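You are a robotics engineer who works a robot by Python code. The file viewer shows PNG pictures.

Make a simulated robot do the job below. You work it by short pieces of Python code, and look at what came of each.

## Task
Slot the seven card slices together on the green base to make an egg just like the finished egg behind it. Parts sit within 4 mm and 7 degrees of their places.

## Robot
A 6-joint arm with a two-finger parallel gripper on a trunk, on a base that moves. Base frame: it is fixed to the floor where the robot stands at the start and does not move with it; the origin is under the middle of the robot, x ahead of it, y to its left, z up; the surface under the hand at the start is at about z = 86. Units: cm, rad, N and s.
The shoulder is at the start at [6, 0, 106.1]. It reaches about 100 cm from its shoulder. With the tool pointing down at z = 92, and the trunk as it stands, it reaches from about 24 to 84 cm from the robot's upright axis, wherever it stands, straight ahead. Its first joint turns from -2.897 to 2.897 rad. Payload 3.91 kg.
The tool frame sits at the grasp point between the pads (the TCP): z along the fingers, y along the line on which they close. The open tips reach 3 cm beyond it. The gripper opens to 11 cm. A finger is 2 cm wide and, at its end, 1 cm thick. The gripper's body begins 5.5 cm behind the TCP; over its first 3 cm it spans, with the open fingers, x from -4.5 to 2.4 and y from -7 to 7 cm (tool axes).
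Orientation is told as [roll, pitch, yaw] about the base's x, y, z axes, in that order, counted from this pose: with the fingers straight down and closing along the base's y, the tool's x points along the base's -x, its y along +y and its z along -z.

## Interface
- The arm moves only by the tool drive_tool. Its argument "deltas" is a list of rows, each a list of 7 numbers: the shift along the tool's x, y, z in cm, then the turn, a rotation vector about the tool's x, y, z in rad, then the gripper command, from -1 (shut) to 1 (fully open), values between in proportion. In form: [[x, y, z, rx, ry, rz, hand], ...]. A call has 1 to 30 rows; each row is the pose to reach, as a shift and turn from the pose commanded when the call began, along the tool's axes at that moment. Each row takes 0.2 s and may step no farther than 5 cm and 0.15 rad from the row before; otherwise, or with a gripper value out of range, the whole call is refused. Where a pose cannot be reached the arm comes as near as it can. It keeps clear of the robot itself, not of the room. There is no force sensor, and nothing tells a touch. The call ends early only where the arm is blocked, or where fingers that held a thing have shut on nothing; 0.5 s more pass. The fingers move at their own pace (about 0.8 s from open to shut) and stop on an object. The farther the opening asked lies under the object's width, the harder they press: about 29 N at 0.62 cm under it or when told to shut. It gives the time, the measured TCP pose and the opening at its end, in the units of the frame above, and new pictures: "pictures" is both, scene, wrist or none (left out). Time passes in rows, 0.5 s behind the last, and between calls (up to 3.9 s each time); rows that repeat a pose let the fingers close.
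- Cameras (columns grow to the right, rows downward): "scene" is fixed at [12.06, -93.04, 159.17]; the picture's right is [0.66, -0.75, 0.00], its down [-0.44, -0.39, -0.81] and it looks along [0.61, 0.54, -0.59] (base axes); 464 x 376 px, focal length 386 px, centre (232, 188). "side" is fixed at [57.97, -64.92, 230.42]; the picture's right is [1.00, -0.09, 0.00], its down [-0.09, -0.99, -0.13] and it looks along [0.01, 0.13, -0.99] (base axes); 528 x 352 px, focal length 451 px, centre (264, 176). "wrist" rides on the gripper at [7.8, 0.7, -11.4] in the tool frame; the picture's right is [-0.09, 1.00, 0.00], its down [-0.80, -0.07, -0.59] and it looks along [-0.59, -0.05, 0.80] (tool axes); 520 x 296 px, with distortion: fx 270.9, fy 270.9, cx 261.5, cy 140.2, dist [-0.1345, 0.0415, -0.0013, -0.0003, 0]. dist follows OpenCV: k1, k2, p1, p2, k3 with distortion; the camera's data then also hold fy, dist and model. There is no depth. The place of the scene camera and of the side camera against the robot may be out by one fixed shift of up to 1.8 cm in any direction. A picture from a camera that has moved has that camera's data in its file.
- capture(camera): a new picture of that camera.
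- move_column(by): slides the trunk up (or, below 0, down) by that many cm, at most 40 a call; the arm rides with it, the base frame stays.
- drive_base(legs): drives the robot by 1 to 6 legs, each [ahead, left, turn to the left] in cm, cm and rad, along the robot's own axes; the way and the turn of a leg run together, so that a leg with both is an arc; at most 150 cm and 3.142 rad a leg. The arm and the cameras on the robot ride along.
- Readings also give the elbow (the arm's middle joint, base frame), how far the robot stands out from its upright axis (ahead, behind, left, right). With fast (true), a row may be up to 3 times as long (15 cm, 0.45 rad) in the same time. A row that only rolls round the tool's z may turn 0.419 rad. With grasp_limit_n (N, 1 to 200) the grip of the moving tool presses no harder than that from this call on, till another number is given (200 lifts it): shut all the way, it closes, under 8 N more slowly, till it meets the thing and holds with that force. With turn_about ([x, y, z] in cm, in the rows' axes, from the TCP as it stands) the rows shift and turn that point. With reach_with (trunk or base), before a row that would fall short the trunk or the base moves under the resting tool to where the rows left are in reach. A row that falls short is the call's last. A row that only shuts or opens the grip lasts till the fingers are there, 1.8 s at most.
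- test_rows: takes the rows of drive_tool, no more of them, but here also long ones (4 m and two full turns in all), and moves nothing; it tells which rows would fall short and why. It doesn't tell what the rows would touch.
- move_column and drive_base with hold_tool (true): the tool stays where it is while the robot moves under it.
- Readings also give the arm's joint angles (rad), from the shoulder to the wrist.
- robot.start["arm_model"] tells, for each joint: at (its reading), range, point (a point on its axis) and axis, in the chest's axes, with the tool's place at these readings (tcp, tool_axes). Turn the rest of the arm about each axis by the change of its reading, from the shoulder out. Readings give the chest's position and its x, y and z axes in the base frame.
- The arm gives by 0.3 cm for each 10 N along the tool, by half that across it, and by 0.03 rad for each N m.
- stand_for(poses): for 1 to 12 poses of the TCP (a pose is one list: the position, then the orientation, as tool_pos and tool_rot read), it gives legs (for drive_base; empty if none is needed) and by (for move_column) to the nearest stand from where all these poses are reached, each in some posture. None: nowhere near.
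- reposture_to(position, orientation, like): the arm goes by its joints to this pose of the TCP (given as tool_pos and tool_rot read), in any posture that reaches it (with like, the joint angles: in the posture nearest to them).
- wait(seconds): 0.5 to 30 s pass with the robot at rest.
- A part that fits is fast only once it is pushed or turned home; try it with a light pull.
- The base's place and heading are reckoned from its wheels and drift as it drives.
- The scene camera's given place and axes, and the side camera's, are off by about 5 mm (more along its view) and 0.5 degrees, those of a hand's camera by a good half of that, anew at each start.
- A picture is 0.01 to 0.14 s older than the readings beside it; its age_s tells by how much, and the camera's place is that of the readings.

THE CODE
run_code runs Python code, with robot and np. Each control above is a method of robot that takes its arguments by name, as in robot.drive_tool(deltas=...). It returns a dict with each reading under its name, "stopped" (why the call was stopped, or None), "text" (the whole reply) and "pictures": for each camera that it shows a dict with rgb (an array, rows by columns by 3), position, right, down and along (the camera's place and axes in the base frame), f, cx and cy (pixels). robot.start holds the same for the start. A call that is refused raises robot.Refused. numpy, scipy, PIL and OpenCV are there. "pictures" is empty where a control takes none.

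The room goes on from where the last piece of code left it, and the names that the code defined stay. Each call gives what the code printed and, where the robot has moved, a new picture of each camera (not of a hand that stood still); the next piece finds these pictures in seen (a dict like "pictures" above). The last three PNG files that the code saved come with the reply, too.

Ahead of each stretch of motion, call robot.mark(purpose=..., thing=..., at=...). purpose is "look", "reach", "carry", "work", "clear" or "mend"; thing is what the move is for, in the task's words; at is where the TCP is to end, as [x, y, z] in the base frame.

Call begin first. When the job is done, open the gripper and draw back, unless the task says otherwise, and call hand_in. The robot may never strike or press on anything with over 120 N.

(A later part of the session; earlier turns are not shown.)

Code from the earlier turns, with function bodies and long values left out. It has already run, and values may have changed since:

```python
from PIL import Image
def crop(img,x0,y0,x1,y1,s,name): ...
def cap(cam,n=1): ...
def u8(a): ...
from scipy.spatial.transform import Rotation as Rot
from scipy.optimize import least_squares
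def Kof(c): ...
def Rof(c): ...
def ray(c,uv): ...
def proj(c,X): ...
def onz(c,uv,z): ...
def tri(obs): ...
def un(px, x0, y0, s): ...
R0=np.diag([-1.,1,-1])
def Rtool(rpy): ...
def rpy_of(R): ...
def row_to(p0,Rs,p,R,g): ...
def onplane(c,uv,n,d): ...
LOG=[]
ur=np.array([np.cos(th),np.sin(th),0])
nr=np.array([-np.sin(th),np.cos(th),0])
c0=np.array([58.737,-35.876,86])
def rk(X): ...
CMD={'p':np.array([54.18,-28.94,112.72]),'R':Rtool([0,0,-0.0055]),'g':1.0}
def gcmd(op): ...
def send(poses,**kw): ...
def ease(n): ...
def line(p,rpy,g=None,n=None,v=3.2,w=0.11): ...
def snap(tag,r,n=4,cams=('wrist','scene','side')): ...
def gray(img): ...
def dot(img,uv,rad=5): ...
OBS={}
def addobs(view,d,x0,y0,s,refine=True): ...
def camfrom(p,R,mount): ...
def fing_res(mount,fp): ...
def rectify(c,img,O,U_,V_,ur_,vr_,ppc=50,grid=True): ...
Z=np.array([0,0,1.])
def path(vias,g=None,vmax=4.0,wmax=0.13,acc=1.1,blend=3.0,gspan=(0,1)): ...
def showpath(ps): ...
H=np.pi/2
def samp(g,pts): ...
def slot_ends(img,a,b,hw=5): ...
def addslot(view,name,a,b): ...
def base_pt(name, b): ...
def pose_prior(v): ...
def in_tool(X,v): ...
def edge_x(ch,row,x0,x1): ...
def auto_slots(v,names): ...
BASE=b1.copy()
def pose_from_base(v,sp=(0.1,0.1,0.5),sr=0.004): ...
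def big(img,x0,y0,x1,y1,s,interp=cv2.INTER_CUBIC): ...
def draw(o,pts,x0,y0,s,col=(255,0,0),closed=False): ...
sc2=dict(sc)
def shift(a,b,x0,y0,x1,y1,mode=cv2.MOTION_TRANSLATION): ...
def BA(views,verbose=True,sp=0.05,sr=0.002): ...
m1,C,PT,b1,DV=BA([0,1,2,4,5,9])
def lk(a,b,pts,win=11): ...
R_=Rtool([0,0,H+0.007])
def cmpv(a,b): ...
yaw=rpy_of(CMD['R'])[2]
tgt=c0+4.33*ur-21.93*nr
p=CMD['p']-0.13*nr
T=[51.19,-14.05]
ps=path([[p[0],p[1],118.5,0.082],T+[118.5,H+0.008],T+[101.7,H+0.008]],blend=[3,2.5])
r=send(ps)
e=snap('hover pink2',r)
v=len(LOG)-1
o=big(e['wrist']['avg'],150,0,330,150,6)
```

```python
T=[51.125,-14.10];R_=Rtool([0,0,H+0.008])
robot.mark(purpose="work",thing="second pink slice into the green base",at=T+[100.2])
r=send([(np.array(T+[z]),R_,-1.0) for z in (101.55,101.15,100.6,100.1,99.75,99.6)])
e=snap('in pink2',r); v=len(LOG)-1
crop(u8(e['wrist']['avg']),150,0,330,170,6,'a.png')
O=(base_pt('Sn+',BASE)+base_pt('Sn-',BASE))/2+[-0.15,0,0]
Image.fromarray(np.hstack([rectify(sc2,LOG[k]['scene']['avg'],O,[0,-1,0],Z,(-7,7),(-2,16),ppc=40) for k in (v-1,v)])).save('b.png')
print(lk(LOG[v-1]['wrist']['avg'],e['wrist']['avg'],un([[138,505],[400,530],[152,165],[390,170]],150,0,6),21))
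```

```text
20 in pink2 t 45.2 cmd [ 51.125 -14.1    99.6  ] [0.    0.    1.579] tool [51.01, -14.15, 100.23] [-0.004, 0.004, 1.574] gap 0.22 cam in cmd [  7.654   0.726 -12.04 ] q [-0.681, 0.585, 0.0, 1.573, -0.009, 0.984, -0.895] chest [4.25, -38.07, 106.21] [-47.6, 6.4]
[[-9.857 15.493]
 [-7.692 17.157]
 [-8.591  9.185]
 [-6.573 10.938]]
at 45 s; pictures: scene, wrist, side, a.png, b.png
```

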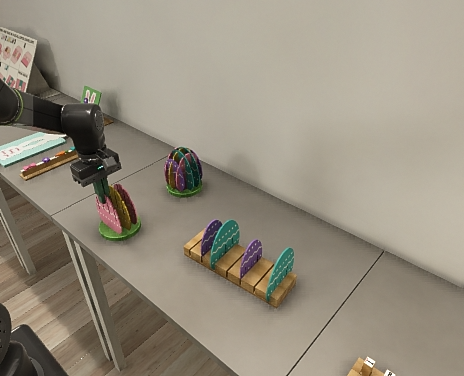

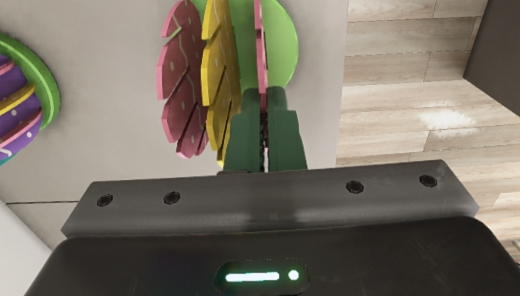

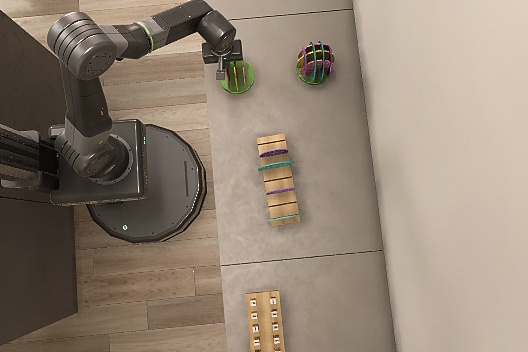

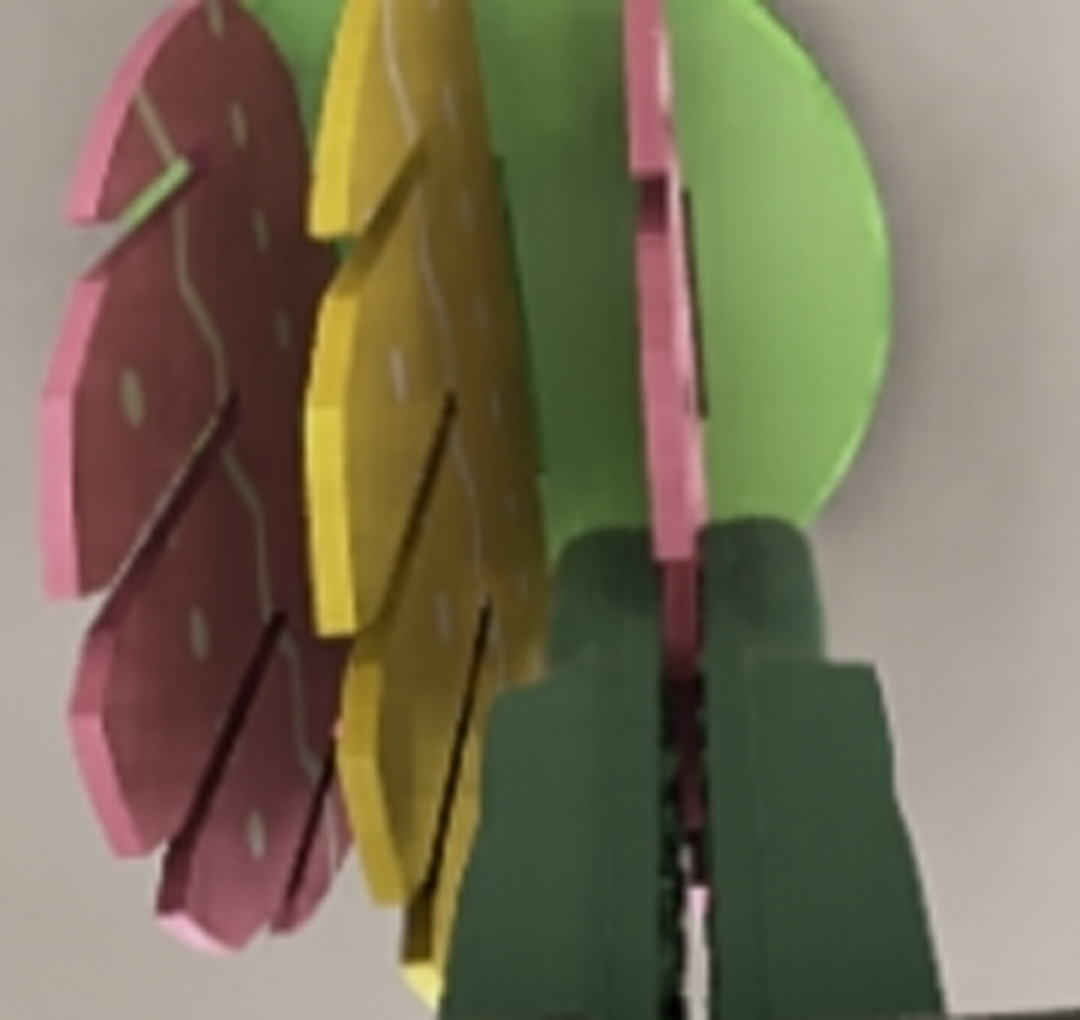

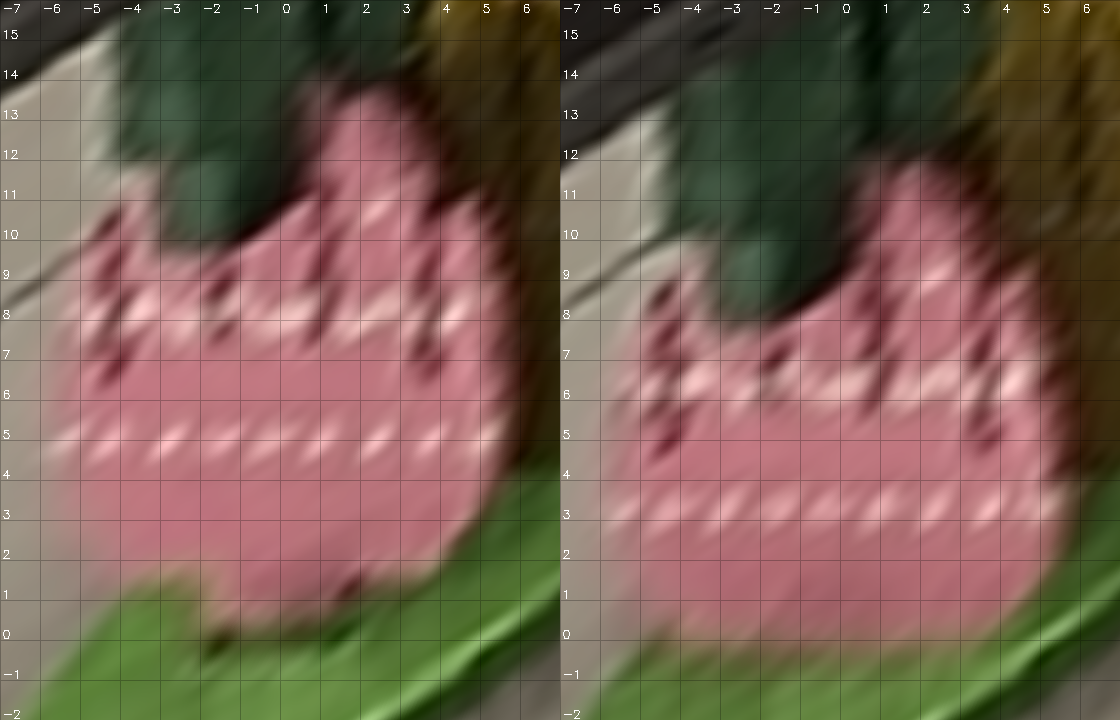

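```python
robot.mark(purpose="work",thing="second pink slice, light pull",at=[51.16,-14.09,100.27])
r=send(line([51.16,-14.09,100.27],[0,0,H+0.008],n=3))
e=snap('pull pink2',r); v=len(LOG)-1
def cmpv(a,b):
    A,B=LOG[a]['scene']['avg'],LOG[b]['scene']['avg']
    print(a,b,'scene slice',shift(A,B,98,202,122,228),'hand',shift(A,B,70,143,122,178),'wristbody',shift(A,B,60,100,108,146))
    A,B=LOG[a]['wrist']['avg'],LOG[b]['wrist']['avg']
    print('    wrist pink',shift(A,B,155,15,200,145),'egg',shift(A,B,2,50,55,150))
    return shift(A,B,155,15,200,145)[0]
d=cmpv(v-1,v)
if abs(d[1])<1.5:
    robot.mark(purpose="clear",thing="second pink slice",at=[51.16,-14.09,108.0])
    r=send([(CMD['p'],CMD['R'],gcmd(1.3))])
    e=snap('released pink2',r); v=len(LOG)-1
    cmpv(v-1,v)
crop(u8(e['wrist']['avg']),150,0,330,170,6,'a.png')
addobs(17,{'T2u0':[348,150],'T2u1':[369,236],'T2u2':[387,315],'T2u3':[404,387],'T2u4':[420,456],'T2l1':[427,66],'W1u2':[1560,374],'W1u1':[1590,304],'W1u3':[1533,437],
 'U1u0':[1419,71],'U1u1':[1396,160],'U1u2':[1373,242],'U1u3':[1352,318],'U1u4':[1332,388],'U1u5':[1313,453],'U1u6':[1295,513]},100,0,4)
m1,C2,PT,b1,DV2=BA([0,1,2,4,5,9,17])
for k in sorted(OBS):
    if k[2:3]=='u' and k[:2] in('T1','U1','V1','W1','V2','T2'):
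        print(k,[ (v_,rk(onz(C2[v_],uv,96.07))[0,:2].round(2).tolist()) for v_,uv in OBS[k].items()])
```

```text
21 pull pink2 t 46.8 cmd [ 51.16 -14.09 100.27] [0.    0.    1.579] tool [51.11, -14.09, 100.21] [-0.001, -0.001, 1.581] gap 0.22 cam in cmd [  7.715   0.602 -11.38 ] q [-0.675, 0.581, 0.0, 1.573, -0.002, 0.986, -0.911] chest [4.36, -38.09, 106.07] [-47.6, 6.4]
20 21 scene slice (array([ 0.1 , -0.31], dtype=float32), 0.965) hand (array([ 0.37, -0.32], dtype=float32), 0.931) wristbody (array([ 0.47, -0.28], dtype=float32), 0.949)
    wrist pink (array([ 1.23, -1.07], dtype=float32), 0.987) egg (array([-1.11, -2.23], dtype=float32), 0.988)
22 released pink2 t 47.7 cmd [ 51.16 -14.09 100.27] [0.    0.    1.579] tool [51.11, -14.07, 100.24] [-0.001, -0.001, 1.581] gap 1.32 cam in cmd [  7.686   0.582 -11.42 ] q [-0.677, 0.581, 0.0, 1.571, -0.002, 0.988, -0.911] chest [4.35, -38.09, 106.06] [-47.6, 6.4]
21 22 scene slice (array([0.21, 0.22], dtype=float32), 0.932) hand (array([ 0.02, -0.01], dtype=float32), 0.974) wristbody (array([-0.02, -0.03], dtype=float32), 0.999)
    wrist pink (array([ 0.04, -0.37], dtype=float32), 0.987) egg (array([-0.04, -0.16], dtype=float32), 0.997)
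cost 196.85901551872183 mount [ 0.044 -0.263 -0.017] [-2.937  1.465 -6.603] sd [0.04  0.035 0.069] [1.674 2.014 1.903] fp [0.957 3.001 0.082]
base [ 53.72  -13.949  87.188   0.01    2.603   4.934   3.522] [0.038 0.075 0.228 0.003 0.023 0.042 0.033]
[[ 0.     0.009  0.07  -0.014 -0.059  0.398 -0.216]
 [ 1.     0.052 -0.009  0.029 -0.209 -0.131 -1.092]
 [ 2.     0.019 -0.058  0.03  -0.689  2.669  0.562]
 [ 4.     0.007 -0.047 -0.005  1.556  2.936  0.073]
 [ 5.    -0.005  0.05   0.016  0.862  1.898 -0.507]
 [ 9.     0.015 -0.048 -0.01  -2.637  1.925 -1.146]
 [17.    -0.258  0.055 -0.005 -0.548  1.136 56.477]]
P2l0 [ -0.835 -21.766   5.396] [0.07  0.126 0.177]
P2l1 [  0.45  -21.767   5.377] [0.063 0.059 0.115]
P2l2 [  1.743 -21.778   5.341] [0.066 0.062 0.122]
P2u0 [  1.774 -21.604  11.173] [0.063 0.059 0.109]
P2u1 [  4.397 -21.626  11.13 ] [0.069 0.059 0.108]
P2u2 [  7.009 -21.62   11.12 ] [0.071 0.057 0.102]
T1l0 [-0.934 -9.997  4.253] [0.059 0.072 0.178]
T1l1 [ 0.359 -9.977  4.286] [0.059 0.06  0.16 ]
T1l3 [  3.031 -10.033   4.084] [0.073 0.064 0.176]
T1l5 [ 5.577 -9.965  4.237] [0.12  0.091 0.278]
T1u0 [  0.399 -10.161  10.029] [0.055 0.057 0.134]
T1u1 [  1.677 -10.12   10.093] [0.061 0.059 0.139]
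T1u2 [  2.991 -10.15   10.03 ] [0.068 0.061 0.144]
T1u3 [  4.325 -10.17    9.959] [0.084 0.071 0.169]
T1u4 [  5.617 -10.148   9.994] [0.092 0.069 0.167]
T1u5 [  6.923 -10.146   9.987] [0.1   0.068 0.165]
T1u6 [  8.277 -10.163   9.921] [0.109 0.067 0.165]
T2l0 [ -0.834 -26.016   4.218] [0.07  0.081 0.136]
T2l1 [  0.543 -26.234   3.798] [0.075 0.076 0.166]
T2u0 [  0.539 -26.374   9.796] [0.071 0.073 0.127]
T2u1 [  1.804 -26.253   9.939] [0.074 0.071 0.124]
T2u2 [  3.081 -26.141  10.058] [0.077 0.07  0.122]
T2u3 [  4.263 -26.007  10.241] [0.084 0.07  0.128]
T2u4 [  5.481 -25.889  10.4  ] [0.088 0.069 0.126]
V1u1 [ 3.024 -5.915  9.844] [0.084 0.05  0.206]
V1u2 [ 4.199 -5.83  10.169] [0.09  0.047 0.191]
V1u3 [ 5.617 -5.873  9.931] [0.098 0.045 0.185]
V2u1 [  3.045 -17.892  10.019] [0.059 0.047 0.104]
V2u2 [  4.359 -17.905   9.985] [0.063 0.049 0.107]
V2u3 [  5.665 -17.894   9.998] [0.066 0.049 0.107]
W1u1 [ 3.033 -6.209 10.115] [0.066 0.086 0.15 ]
W1u2 [ 4.25  -6.278 10.278] [0.073 0.086 0.148]
W1u3 [ 5.447 -6.33  10.403] [0.08  0.087 0.147]
Yl1 [  0.416 -13.814   5.29 ] [0.062 0.079 0.162]
Yu0 [  1.715 -13.601  11.154] [0.062 0.073 0.13 ]
Yu1 [  4.313 -13.546  11.234] [0.076 0.077 0.137]
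Yu2 [  6.94  -13.58   11.139] [0.093 0.082 0.144]
rackA [8.72  0.186 3.197] [0.08  0.052 0.141]
T1u0 [(0, [0.38, -10.14]), (1, [0.4, -10.14]), (2, [0.39, -10.14])]
T1u1 [(0, [1.69, -10.13]), (1, [1.67, -10.14]), (2, [1.69, -10.13])]
T1u2 [(0, [2.95, -10.13]), (1, [2.97, -10.13]), (2, [2.99, -10.13])]
T1u3 [(1, [4.29, -10.12]), (2, [4.27, -10.11])]
T1u4 [(1, [5.59, -10.11]), (2, [5.57, -10.11])]
T1u5 [(1, [6.88, -10.11]), (2, [6.87, -10.1])]
T1u6 [(1, [8.2, -10.1]), (2, [8.17, -10.09])]
T2u0 [(0, [0.47, -26.1]), (9, [0.47, -26.15]), (17, [0.47, -26.3])]
T2u1 [(0, [1.77, -26.1]), (9, [1.76, -26.16]), (17, [1.76, -26.22])]
T2u2 [(0, [3.07, -26.09]), (9, [3.07, -26.14]), (17, [3.08, -26.14])]
T2u3 [(9, [4.34, -26.14]), (17, [4.35, -26.05])]
T2u4 [(9, [5.67, -26.14]), (17, [5.67, -25.97])]
T2u5 [(9, [6.95, -26.14])]
T2u6 [(9, [8.26, -26.14])]
U1u0 [(17, [-0.54, -10.65])]
U1u1 [(17, [0.76, -10.56])]
U1u2 [(17, [2.05, -10.49])]
U1u3 [(17, [3.35, -10.41])]
U1u4 [(17, [4.64, -10.32])]
U1u5 [(17, [5.93, -10.25])]
U1u6 [(17, [7.23, -10.17])]
V1u1 [(2, [2.93, -5.86]), (1, [2.96, -5.87])]
V1u2 [(2, [4.25, -5.85]), (1, [4.23, -5.86])]
V1u3 [(2, [5.54, -5.84]), (1, [5.56, -5.84])]
V2u1 [(0, [3.01, -17.84]), (1, [3.02, -17.85]), (9, [3.03, -17.88])]
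V2u2 [(1, [4.32, -17.84]), (9, [4.32, -17.88])]
V2u3 [(1, [5.63, -17.84]), (9, [5.63, -17.88])]
W1u1 [(9, [3.03, -6.19]), (17, [3.08, -6.16])]
W1u2 [(9, [4.33, -6.19]), (17, [4.37, -6.07])]
W1u3 [(9, [5.63, -6.19]), (17, [5.64, -6.0])]
at 48 s; pictures: scene, wrist, side, a.png
```

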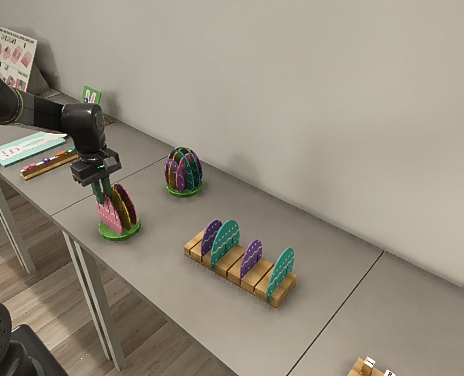

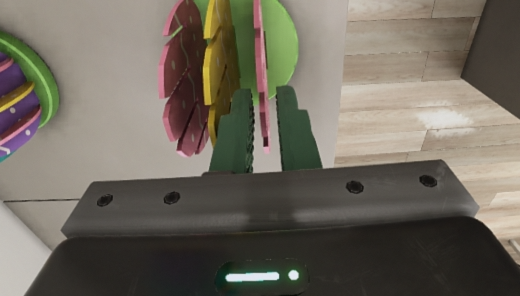

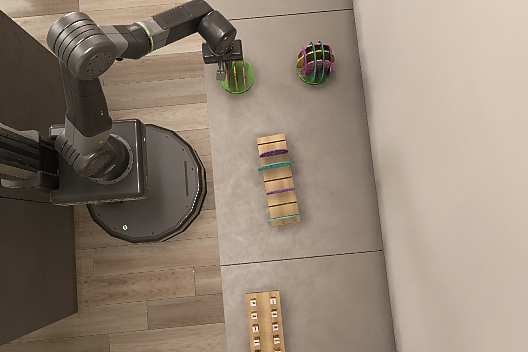

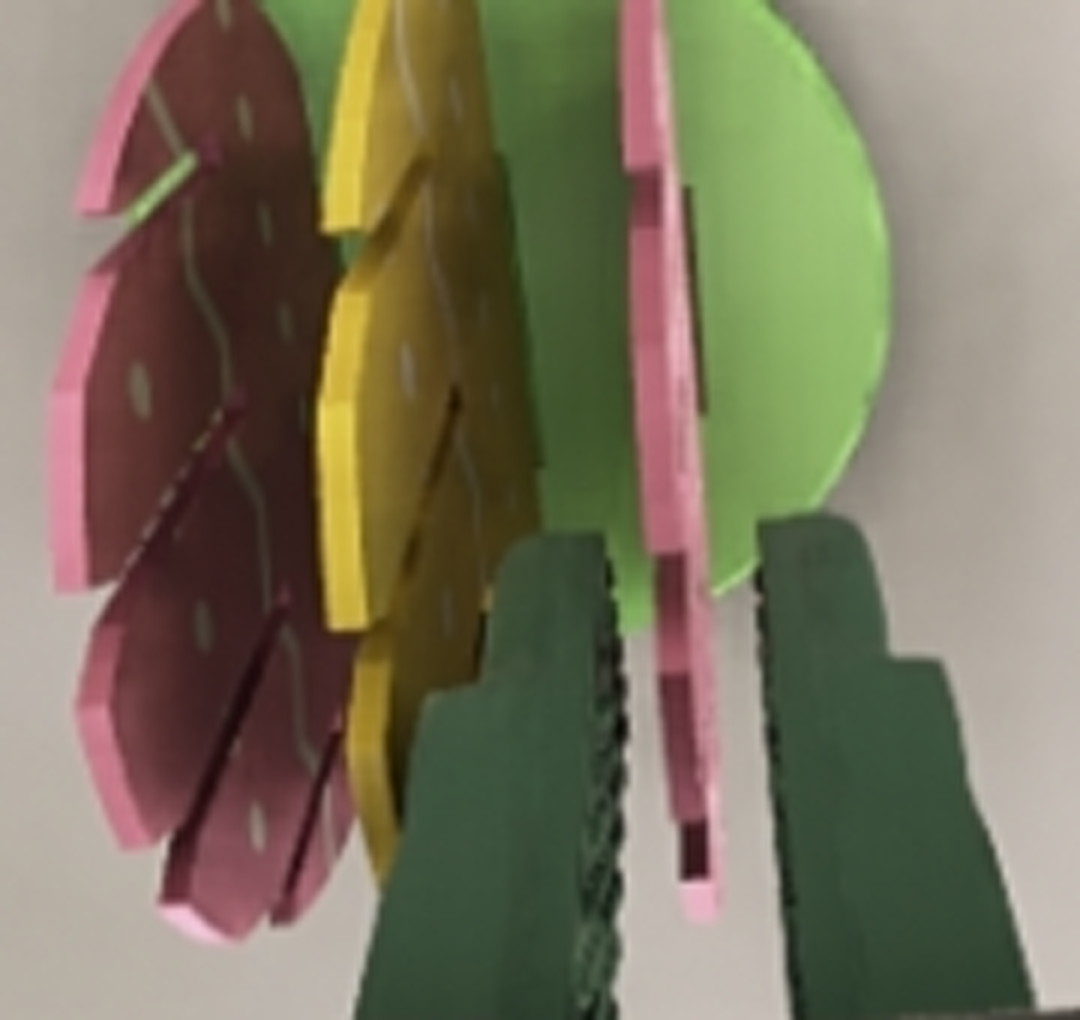

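```python
for k in ('W1u1','W1u2','W1u3'): OBS[k].pop(17)
addobs(17,{'W1u3':[1560,374],'W1u2':[1590,304]},100,0,4)
m1,C2,PT,b1,DV2=BA([0,1,2,4,5,9,17],verbose=False)
for k in sorted(OBS):
    if k[2:3]=='u' and k[:2] in('T1','U1','V1','W1','V2','T2'):
        print(k,[ (v_,rk(onz(C2[v_],uv,96.07))[0,:2].round(2).tolist()) for v_,uv in OBS[k].items()])
Image.fromarray(np.hstack([big(LOG[k]['wrist']['avg'],251,0,271,100,10) for k in (11,12,13,14,15,16)])).save('a.png')
Image.fromarray(np.hstack([big(LOG[k]['wrist']['avg'],251,0,271,100,10) for k in (5,6,7,8,19,20,21,22)])).save('b.png')
for k in (5,6,7,8,11,12,13,14,15,16,19,20,21,22):
    g=gray(LOG[k]['wrist']['avg']); rows=np.arange(36,58); xs=np.arange(-3,5,0.5)
    pr=samp(g,np.stack([264.1+(rows[:,None]-40)*0.0805+xs[None,:],rows[:,None]+0*xs[None,:]],-1)).mean(0)
    print(k,LOG[k]['tag'].ljust(16),(100*pr/pr[-1]).round().astype(int))
```

```text
cost 31.865011455952647 mount [ 0.042 -0.251 -0.025] [-2.961  1.833 -5.185] sd [0.04  0.032 0.069] [1.628 2.008 1.655] fp [0.958 3.002 0.083]
base [ 53.72  -13.961  87.203   0.008   2.602   4.932   3.52 ] [0.038 0.074 0.225 0.003 0.023 0.042 0.033]
[[ 0.     0.019  0.063 -0.021 -0.132  0.564  0.444]
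 [ 1.     0.032 -0.008  0.014 -0.349 -0.091 -0.794]
 [ 2.     0.001 -0.057  0.036 -0.774  2.695  0.664]
 [ 4.     0.008 -0.05  -0.006  1.536  2.923  0.083]
 [ 5.    -0.003  0.046  0.015  0.845  1.887 -0.494]
 [ 9.    -0.043  0.002 -0.013 -3.743  1.66   1.852]
 [17.    -0.015  0.005 -0.024  0.694  1.235 -1.647]]
T1u0 [(0, [0.37, -10.14]), (1, [0.36, -10.13]), (2, [0.36, -10.14])]
T1u1 [(0, [1.67, -10.13]), (1, [1.64, -10.13]), (2, [1.66, -10.13])]
T1u2 [(0, [2.93, -10.13]), (1, [2.94, -10.13]), (2, [2.96, -10.13])]
T1u3 [(1, [4.25, -10.12]), (2, [4.24, -10.12])]
T1u4 [(1, [5.55, -10.11]), (2, [5.55, -10.11])]
T1u5 [(1, [6.84, -10.11]), (2, [6.84, -10.11])]
T1u6 [(1, [8.16, -10.1]), (2, [8.14, -10.09])]
T2u0 [(0, [0.44, -26.1]), (9, [0.44, -26.12]), (17, [0.44, -26.14])]
T2u1 [(0, [1.74, -26.1]), (9, [1.73, -26.12]), (17, [1.73, -26.13])]
T2u2 [(0, [3.04, -26.1]), (9, [3.04, -26.1]), (17, [3.05, -26.13])]
T2u3 [(9, [4.31, -26.1]), (17, [4.32, -26.12])]
T2u4 [(9, [5.64, -26.1]), (17, [5.64, -26.12])]
T2u5 [(9, [6.92, -26.1])]
T2u6 [(9, [8.23, -26.09])]
U1u0 [(17, [0.37, -10.45])]
U1u1 [(17, [1.67, -10.45])]
U1u2 [(17, [2.97, -10.45])]
U1u3 [(17, [4.26, -10.45])]
U1u4 [(17, [5.56, -10.44])]
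U1u5 [(17, [6.85, -10.44])]
U1u6 [(17, [8.15, -10.44])]
V1u1 [(2, [2.91, -5.85]), (1, [2.93, -5.86])]
V1u2 [(2, [4.23, -5.85]), (1, [4.2, -5.85])]
V1u3 [(2, [5.52, -5.84]), (1, [5.53, -5.84])]
V2u1 [(0, [2.99, -17.85]), (1, [2.97, -17.83]), (9, [2.98, -17.83])]
V2u2 [(1, [4.27, -17.83]), (9, [4.28, -17.84])]
V2u3 [(1, [5.59, -17.83]), (9, [5.58, -17.82])]
W1u1 [(9, [2.95, -6.15])]
W1u2 [(9, [4.26, -6.14]), (17, [4.25, -6.18])]
W1u3 [(9, [5.56, -6.14]), (17, [5.55, -6.17])]
5 low pink1        [109 118 125 129 126 109  82  59  57  73  91 100 101 101 100 100]
6 in pink1         [108 118 126 130 125 105  76  55  56  74  92 100 101 100 100 100]
7 pull pink1       [110 120 128 130 117  90  63  54  65  84  97 101 101 100 100 100]
8 released pink1   [129 129 125 110  85  62  56  68  85  97 101 101 100 100 100 100]
11 hover yellow     [105 116 128 136 133 109  75  52  55  74  93 101 101 100 100 100]
12 in yellow        [103 114 124 132 131 116  89  63  52  60  80  95 101 101 100 100]
13 pull yellow      [103 114 125 132 129 110  82  58  53  66  85  97 101 100 100 100]
14 in yellow 2      [103 114 126 134 131 110  79  58  59  76  93 100 101 100 100 100]
15 pull yellow 2    [104 117 130 132 115  86  63  60  74  90  99 101 100 100 100 100]
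16 released yellow  [133 137 133 114  86  64  61  74  89  98 100 100  99 100 100 100]
19 hover pink2      [106 118 127 132 132 118  92  62  41  38  54  79  96 101 101 100]
20 in pink2         [106 118 128 129 113  83  58  53  67  86  98 101 100 100 100 100]
21 pull pink2       [105 118 129 131 118  91  62  48  55  76  93 100 101 100 100 100]
22 released pink2   [129 130 131 127 111  83  57  48  60  80  96 101 101 100 100 100]
at 48 s; pictures: a.png, b.png
```

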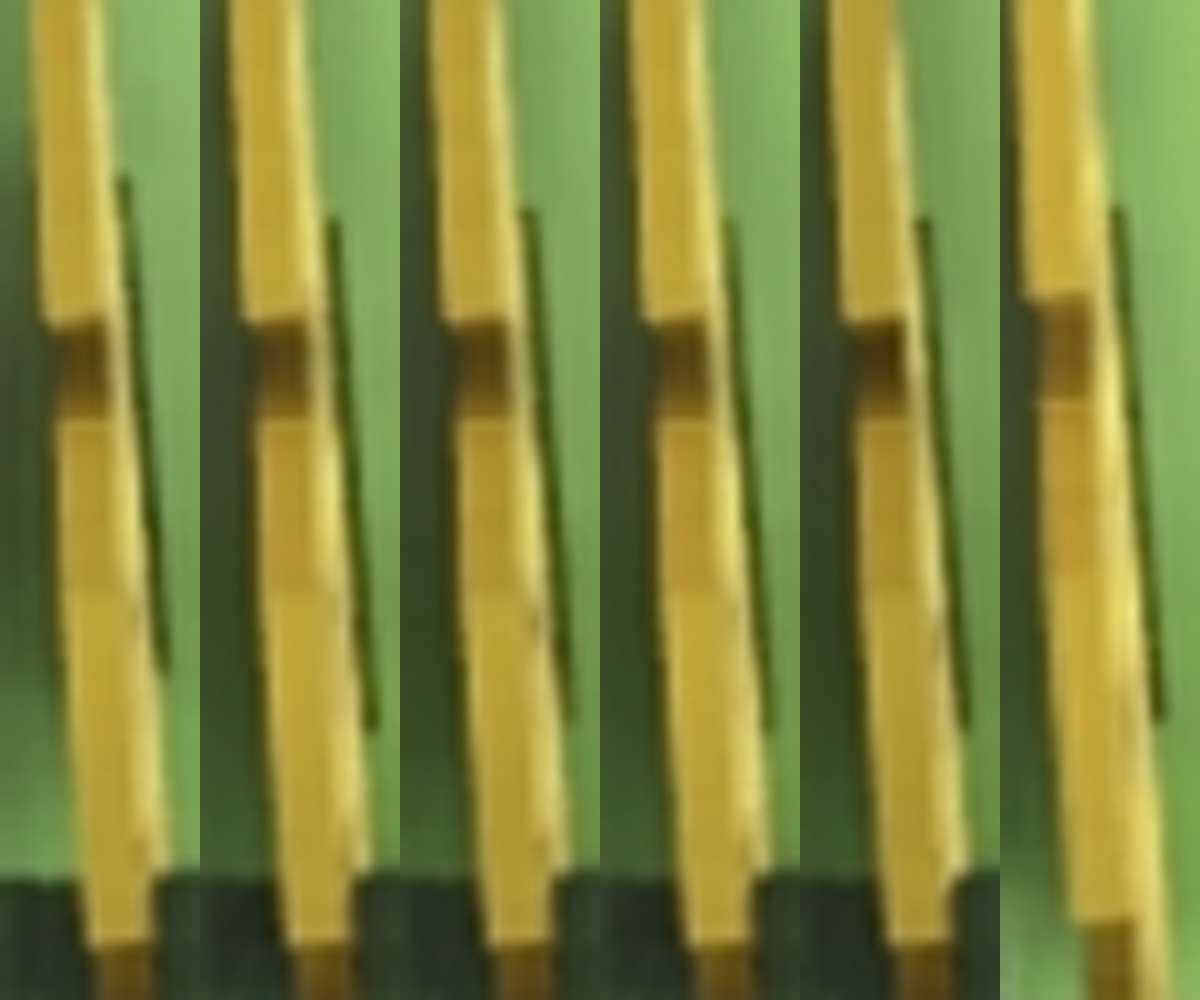

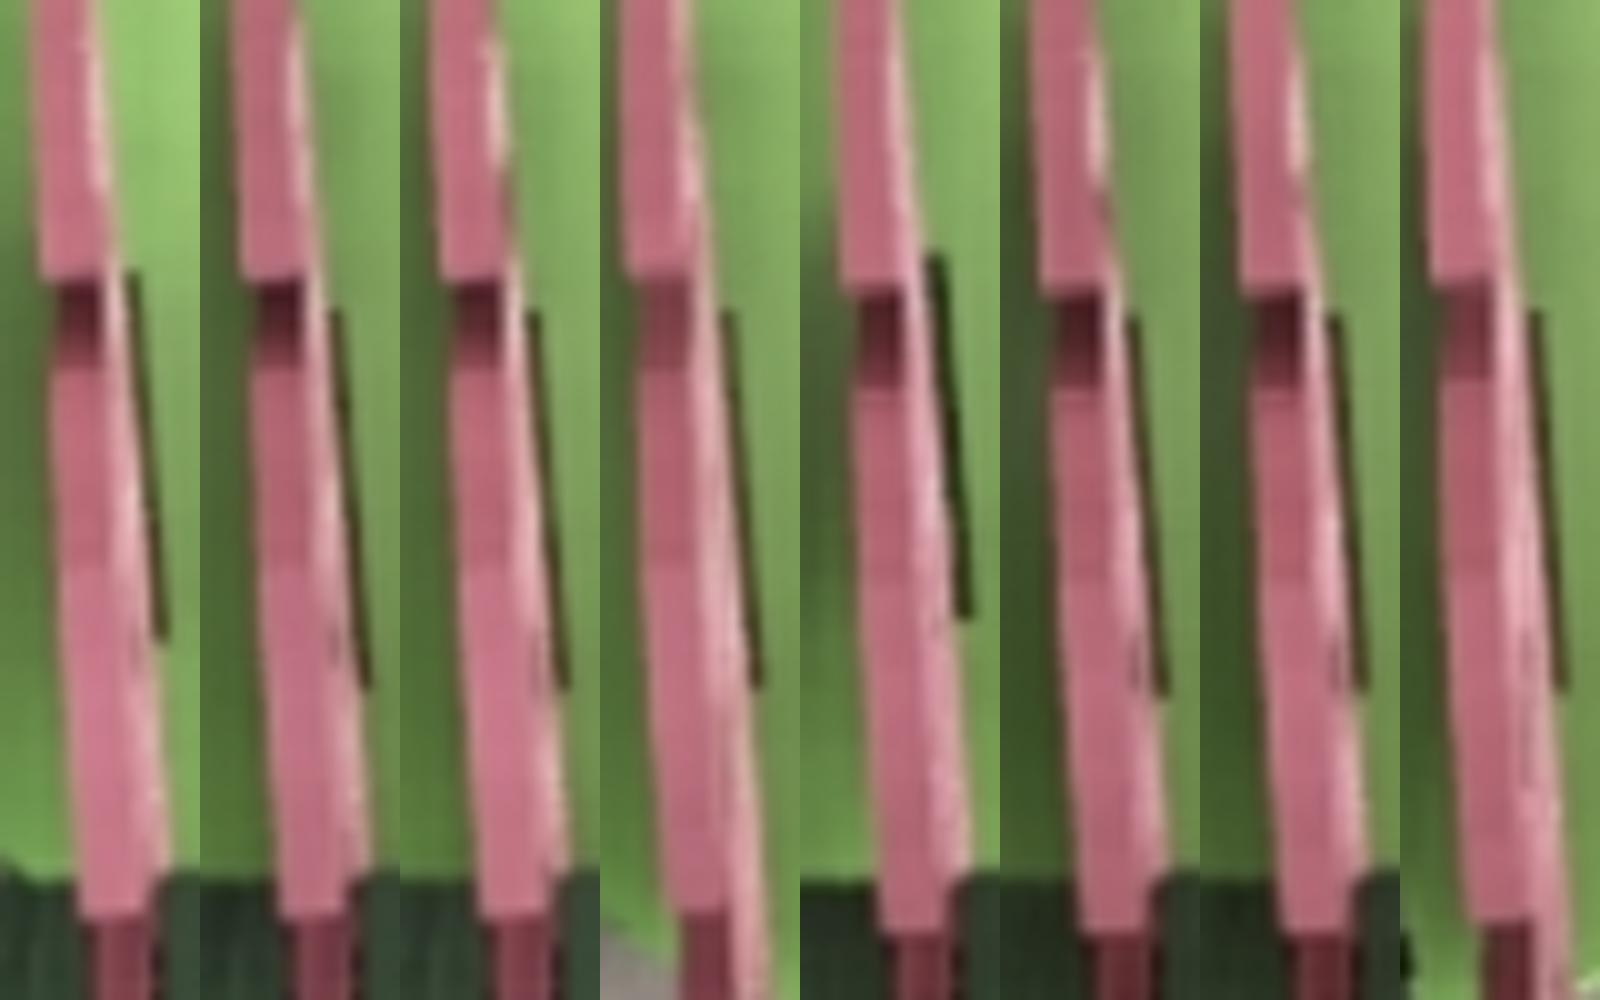

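```python
mount=m1.copy();BASE=b1.copy();C.update(C2);DV.update(DV2)
ctool=camfrom(np.zeros(3),np.eye(3),mount)
p=CMD['p'].copy(); yaw=rpy_of(CMD['R'])[2]
tgt=c0+2.97*ur-5.98*nr; tgt[2]=98.6
robot.mark(purpose="reach",thing="first purple slice",at=[float(x) for x in tgt])
ps=path([[p[0],p[1],108,yaw],[tgt[0],tgt[1],106.5,0.083],[tgt[0],tgt[1],tgt[2],0.083]],g=gcmd(2.0),blend=[2.5,2.0],gspan=(0.25,0.6))
r=send(ps)
e=snap('at purple1',r);v=len(LOG)-1
crop(u8(e['wrist']['avg']),0,0,400,190,4,'a.png')
crop(u8(e['scene']['avg']),85,175,155,250,13,'b.png')
```

```text
23 at purple1 t 52.4 cmd [ 62.193 -41.589  98.6  ] [0.    0.    0.083] tool [62.08, -41.6, 98.72] [0.0, 0.005, 0.083] gap 2.0 cam in cmd [  7.637   0.745 -11.47 ] q [-0.065, 0.691, 0.0, 1.435, 0.0, 1.019, -0.024] chest [4.36, -38.02, 106.18] [-47.6, 6.4]
at 52 s; pictures: scene, wrist, side, a.png, b.png
```

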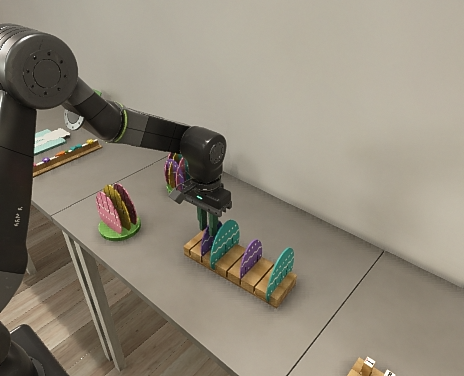

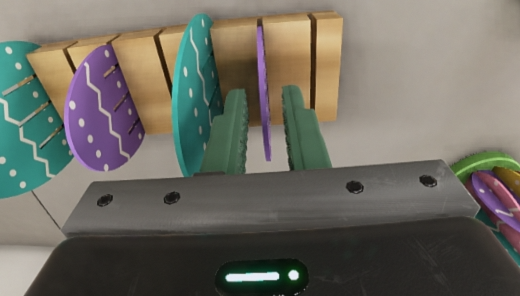

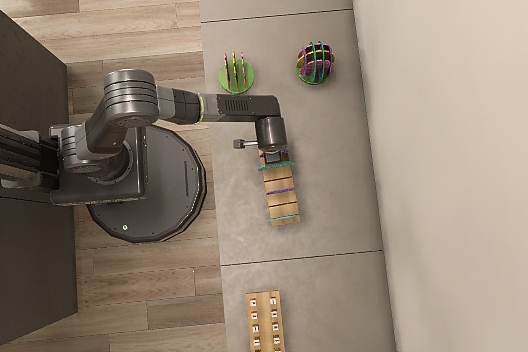

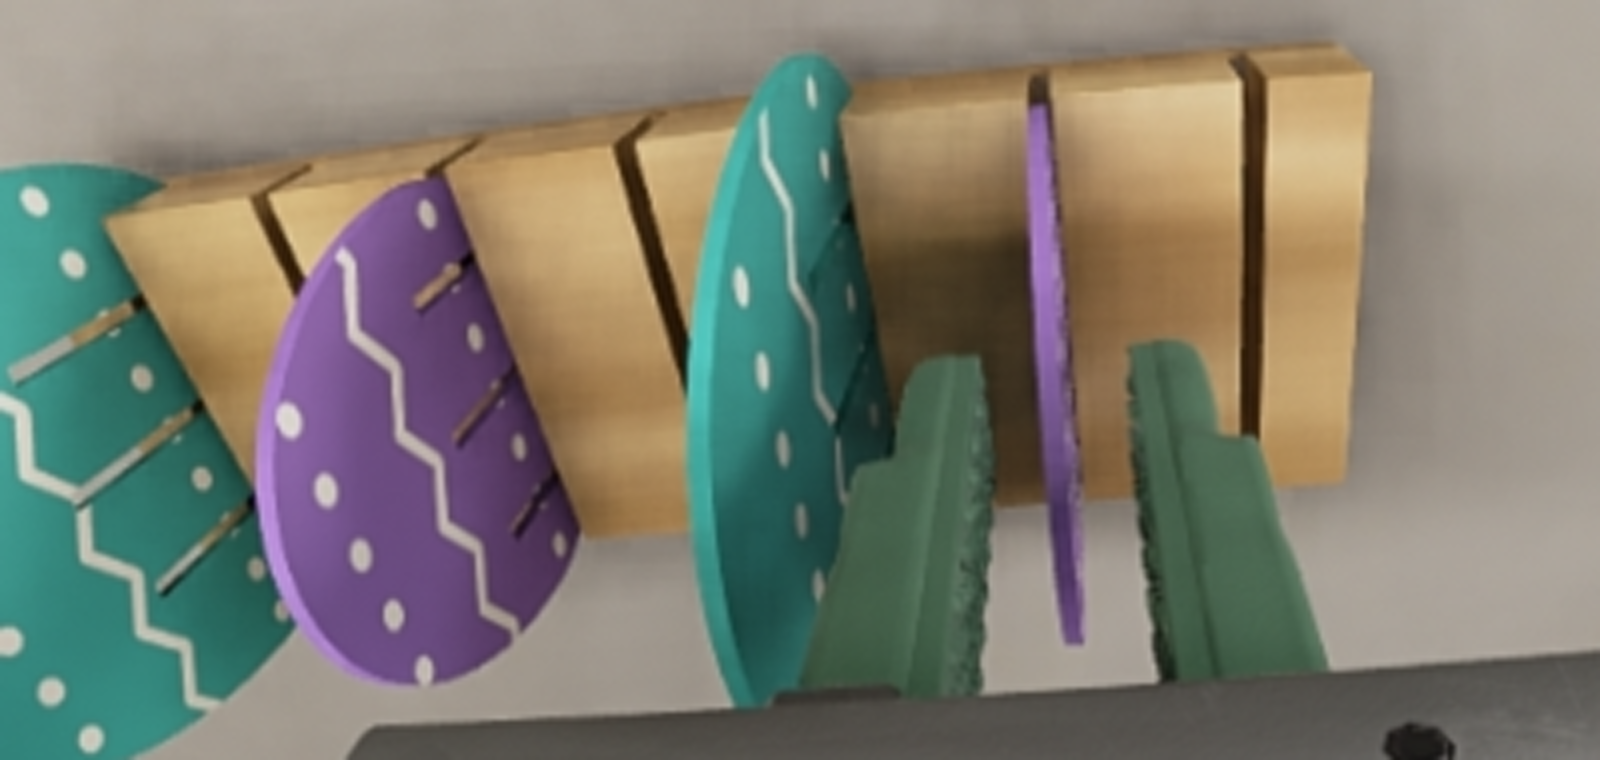

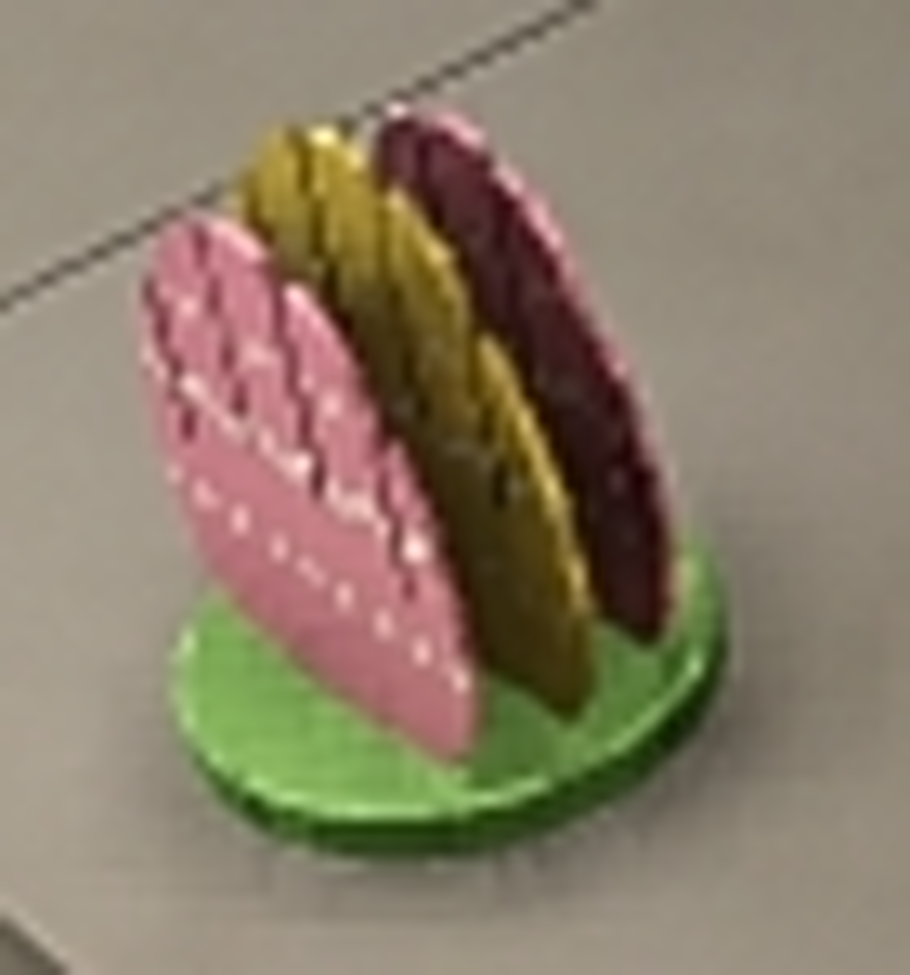

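```python
addobs(23,{'T2l0':[34,201],'T2l1':[73,264],'T2u4':[51,691],'T2u5':[91,739],'V2u1':[326,490],'V2u2':[361,555],'V2u3':[394,615],'T1l0':[812,92],'T1l1':[825,163],'T1l3':[851,297],'T1u0':[741,286],'T1u1':[763,371],'T1u2':[783,448],'T1u3':[801,520]},0,0,4)
addobs(23,{'rackA':[1346,482]},0,0,4,False)
m1,C2,PT,b1,DV2=BA([0,1,2,4,5,9,17,23],verbose=False)
mount=m1.copy();BASE=b1.copy();C.update(C2);DV.update(DV2)
ctool=camfrom(np.zeros(3),np.eye(3),mount)
ZD=np.mean([PT[k][2] for k in PT if k[:3] in('T1u','T2u','V2u')]);print(ZD, np.mean([PT[k][2] for k in PT if k[:3] in('P2u',) or k[:2]=='Yu']))
CEN={}
for nm,pre,mid in (('V1',{'V1u':-0.16,'W1u':0.16},2),('V2',{'V2u':-0.16},2),('T1',{'T1u':-0.16,'U1u':0.16},3),('T2',{'T2u':-0.16},3)):
    L=[onz(C[v_],uv,ZD)[0]-(int(k[3])-mid)*1.3*ur+pre[k[:3]]*nr for k in OBS if k[:3] in pre for v_,uv in OBS[k].items()]
    CEN[nm]=np.mean(L,0);print(nm,rk([CEN[nm]]),np.std(L,0))
print(in_tool([CEN['V1'],CEN['V1']-[0,0,9]],23))
A=rectify(C[23],LOG[23]['wrist']['avg'],CEN['V2']+0.15*nr-[0,0,9.1],ur,Z,(-6.5,6.5),(0,14))
B=rectify(C[23],LOG[23]['wrist']['avg'],CEN['T2']+(0.15+0.28)*nr-[0,0,9.1],ur,Z-0.031*nr,(-6.5,6.5),(0,14))
Image.fromarray(np.hstack([A,B])).save('b.png')
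```

```text
cost 365.0548651574892 mount [ 0.047 -0.273 -0.019] [-4.057  1.344 -5.949] sd [0.039 0.032 0.069] [1.615 1.984 1.642] fp [0.958 3.001 0.083]
base [ 53.714 -13.969  87.264   0.009   2.597   4.923   3.513] [0.037 0.073 0.221 0.003 0.023 0.041 0.032]
[[ 0.     0.021  0.048 -0.033  0.072  0.565  0.389]
 [ 1.     0.051 -0.016 -0.003  0.068 -0.092 -0.798]
 [ 2.     0.018 -0.054  0.017 -0.628  2.535  0.749]
 [ 4.     0.011 -0.048 -0.004  1.556  2.898  0.08 ]
 [ 5.    -0.003  0.05   0.018  0.866  1.891 -0.498]
 [ 9.    -0.039  0.019 -0.007 -3.909  1.531  3.   ]
 [17.    -0.004 -0.018  0.01   0.224  1.189 -0.901]
 [23.    -0.059  0.017  0.002  1.128  3.857 -1.94 ]]
95.85973986928624 97.17905371918376
V1 [[ 4.337 -5.953  9.86 ]] [0.021 0.108 0.   ]
V2 [[  4.389 -18.096   9.86 ]] [0.016 0.047 0.   ]
T1 [[  4.362 -10.306   9.86 ]] [0.026 0.1   0.   ]
T2 [[  4.606 -26.404   9.86 ]] [0.414 0.036 0.   ]
[[-1.435  0.004  2.736]
 [-1.468 -0.009 11.736]]
at 52 s; pictures: b.png
```

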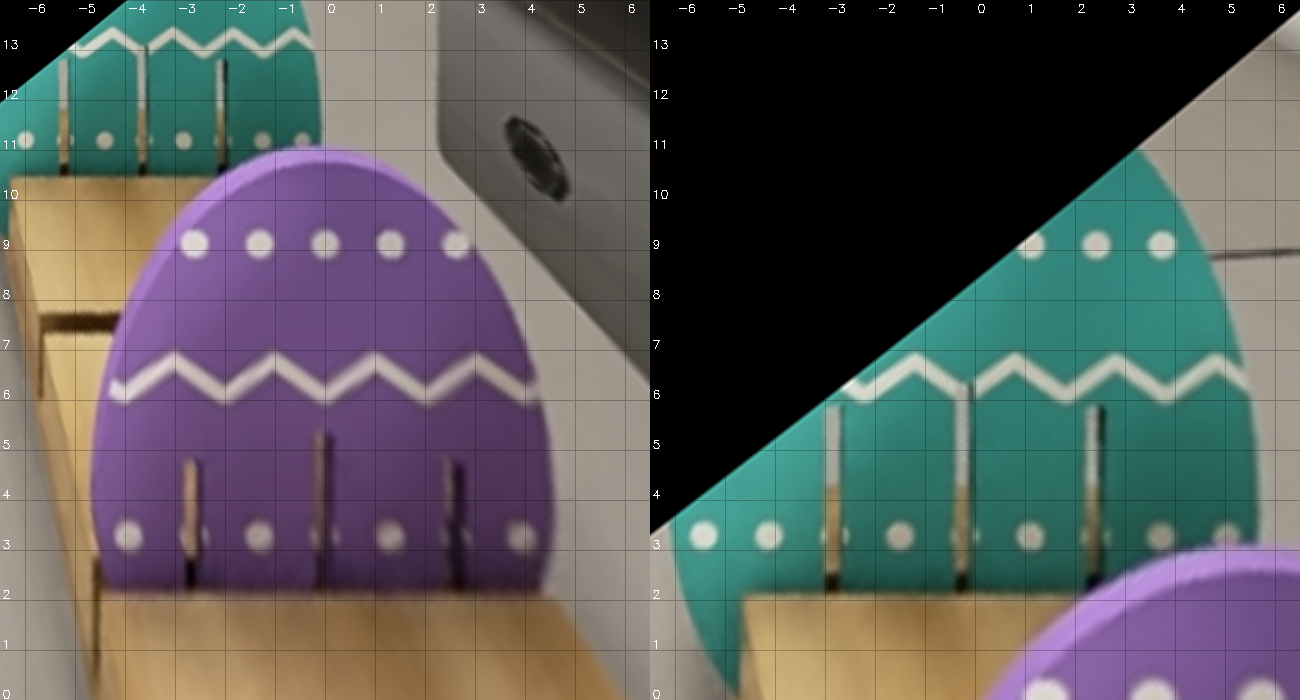

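```python
OBS['T2u6'][23]=OBS['T2u5'].pop(23);OBS['T2u5'][23]=OBS['T2u4'].pop(23)
m1,C2,PT,b1,DV2=BA([0,1,2,4,5,9,17,23],verbose=False)
mount=m1.copy();BASE=b1.copy();C.update(C2);DV.update(DV2)
ctool=camfrom(np.zeros(3),np.eye(3),mount)
ZD=np.median([PT[k][2] for k in PT if k[:3] in('T1u','T2u','V2u')]);print(ZD, np.mean([PT[k][2] for k in PT if k[:3] in('P2u',) or k[:2]=='Yu']))
CEN={}
for nm,pre,mid in (('V1',{'V1u':-0.16,'W1u':0.16},2),('V2',{'V2u':-0.16},2),('T1',{'T1u':-0.16,'U1u':0.16},3),('T2',{'T2u':-0.16},3)):
    L=[onz(C[v_],uv,ZD)[0]-(int(k[3])-mid)*1.3*ur+pre[k[:3]]*nr for k in OBS if k[:3] in pre for v_,uv in OBS[k].items()]
    CEN[nm]=np.mean(L,0);print(nm,rk([CEN[nm]]),np.std(L,0))
print(in_tool([CEN['V1'],CEN['V1']-[0,0,9]],23))
```

```text
cost 37.93939904854697 mount [ 0.049 -0.251 -0.021] [-2.986  1.359 -5.18 ] sd [0.039 0.032 0.069] [1.606 1.984 1.633] fp [0.958 3.002 0.084]
base [ 53.725 -13.967  87.24    0.008   2.599   4.926   3.516] [0.038 0.073 0.222 0.003 0.023 0.041 0.032]
[[ 0.     0.019  0.068 -0.024 -0.031  0.476  0.545]
 [ 1.     0.05  -0.016  0.006 -0.082 -0.151 -0.729]
 [ 2.     0.02  -0.061  0.024 -0.694  2.593  0.736]
 [ 4.     0.01  -0.052 -0.006  1.528  2.908  0.085]
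 [ 5.    -0.002  0.045  0.016  0.844  1.881 -0.492]
 [ 9.    -0.027 -0.006 -0.02  -3.543  1.558  1.829]
 [17.    -0.004  0.005 -0.02   0.759  1.245 -1.684]
 [23.    -0.075  0.017  0.024  0.361  3.809  0.026]]
96.03506818784918 97.20587647929868
V1 [[ 4.265 -6.001 10.035]] [0.019 0.024 0.   ]
V2 [[  4.31  -18.013  10.035]] [0.005 0.008 0.   ]
T1 [[  4.284 -10.288  10.035]] [0.012 0.02  0.   ]
T2 [[  4.361 -26.289  10.035]] [0.011 0.013 0.   ]
[[-1.378 -0.046  2.584]
 [-1.412 -0.052 11.584]]
at 52 s; pictures: none, as the robot has not moved
```

```python
def pose_from_pts(v,X,uv,sp=0.06,sr=0.0012,spx=0.2):
    rd=pose_prior(v)[1].mean(0)
    def cam(d): return camfrom(LOG[v]['cmd']['p']+d[:3],Rot.from_rotvec(d[3:]).as_matrix()@LOG[v]['cmd']['R'],mount)
    s=least_squares(lambda d:np.r_[((proj(cam(d),X)-uv)/spx).ravel(),d[:3]/np.array(sp),d[3:]/0.002,(d[3:]-rd)/sr],np.zeros(6),loss='soft_l1',f_scale=2,x_scale=[1,1,1,.02,.02,.02])
    print('view',v,'dev',s.x[:3],s.x[3:]*1000,'cost',round(s.cost,1),'n',len(X)); DV[v]=s.x;C[v]=cam(s.x)
def auto_dots(v,names,**kw):
    c=camfrom(LOG[v]['cmd']['p'],Rtool([0,0.002,0])@R0.T@LOG[v]['cmd']['R'],mount)
    X=np.array([PT[k] for k in names]); 
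    for it in range(2):
        q=proj(c,X); uv=np.array([dot(LOG[v]['wrist']['avg'],a) for a in q])
        ok=np.linalg.norm(uv-q,axis=1)<(3.5 if it==0 else 1)
        pose_from_pts(v,X[ok],uv[ok],**kw); c=C[v]
p=CMD['p']+0.08*ur-0.03*nr
r=send([(p,CMD['R'],gcmd(1.4)),(p,CMD['R'],-1.0)])
e=snap('closed purple1',r,cams=('wrist',));v=len(LOG)-1
assert 0.1<r['finger_gap']<0.4
auto_dots(v,[k for k in OBS if 23 in OBS[k] and k!='rackA'])
INH=in_tool([CEN['V1'],CEN['V1']-[0,0,9.1]],v);print(INH)
T=[52.43,-10.07]
robot.mark(purpose="carry",thing="first purple slice",at=T+[99.4])
ps=path([[p[0],p[1],115,0.083],T+[115,0.008],T+[110.9,0.008]],blend=[3,2.5])
r=send(ps)
e=snap('hover purple1',r); v=len(LOG)-1
crop(u8(e['wrist']['avg']),140,0,320,150,6,'a.png')
crop(u8(e['scene']['avg']),70,125,160,250,9,'b.png')
Image.fromarray(np.hstack([big(LOG[k]['wrist']['avg'],240,0,290,170,6) for k in (v-2,v-1,v)])).save('c.png')
```

```text
24 closed purple1 t 53.4 cmd [ 62.275 -41.612  98.6  ] [0.    0.    0.083] tool [62.2, -41.54, 98.68] [0.0, 0.007, 0.084] gap 0.18 cam in cmd [  7.631   0.607 -11.46 ] q [-0.063, 0.693, 0.0, 1.429, 0.0, 1.025, -0.026] chest [4.36, -38.02, 106.19] [-47.6, 6.4]
view 24 dev [-0.029 -0.023  0.053] [-0.061  5.578  0.1  ] cost 6.0 n 14
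view 24 dev [-0.029 -0.023  0.053] [-0.06   5.586  0.108] cost 5.9 n 14
[[-1.26   0.028  2.611]
 [-1.311  0.025 11.711]]
25 hover purple1 t 57.8 cmd [ 52.43 -10.07 110.9 ] [0.    0.    0.008] tool [52.46, -10.16, 110.98] [0.0, 0.002, 0.009] gap 0.18 cam in cmd [  7.625   0.701 -11.55 ] q [-0.719, 0.513, 0.0, 1.328, 0.002, 1.302, 0.705] chest [4.3, -37.99, 106.08] [-47.6, 6.4]
at 58 s; pictures: scene, wrist, side, a.png, b.png, c.png
```

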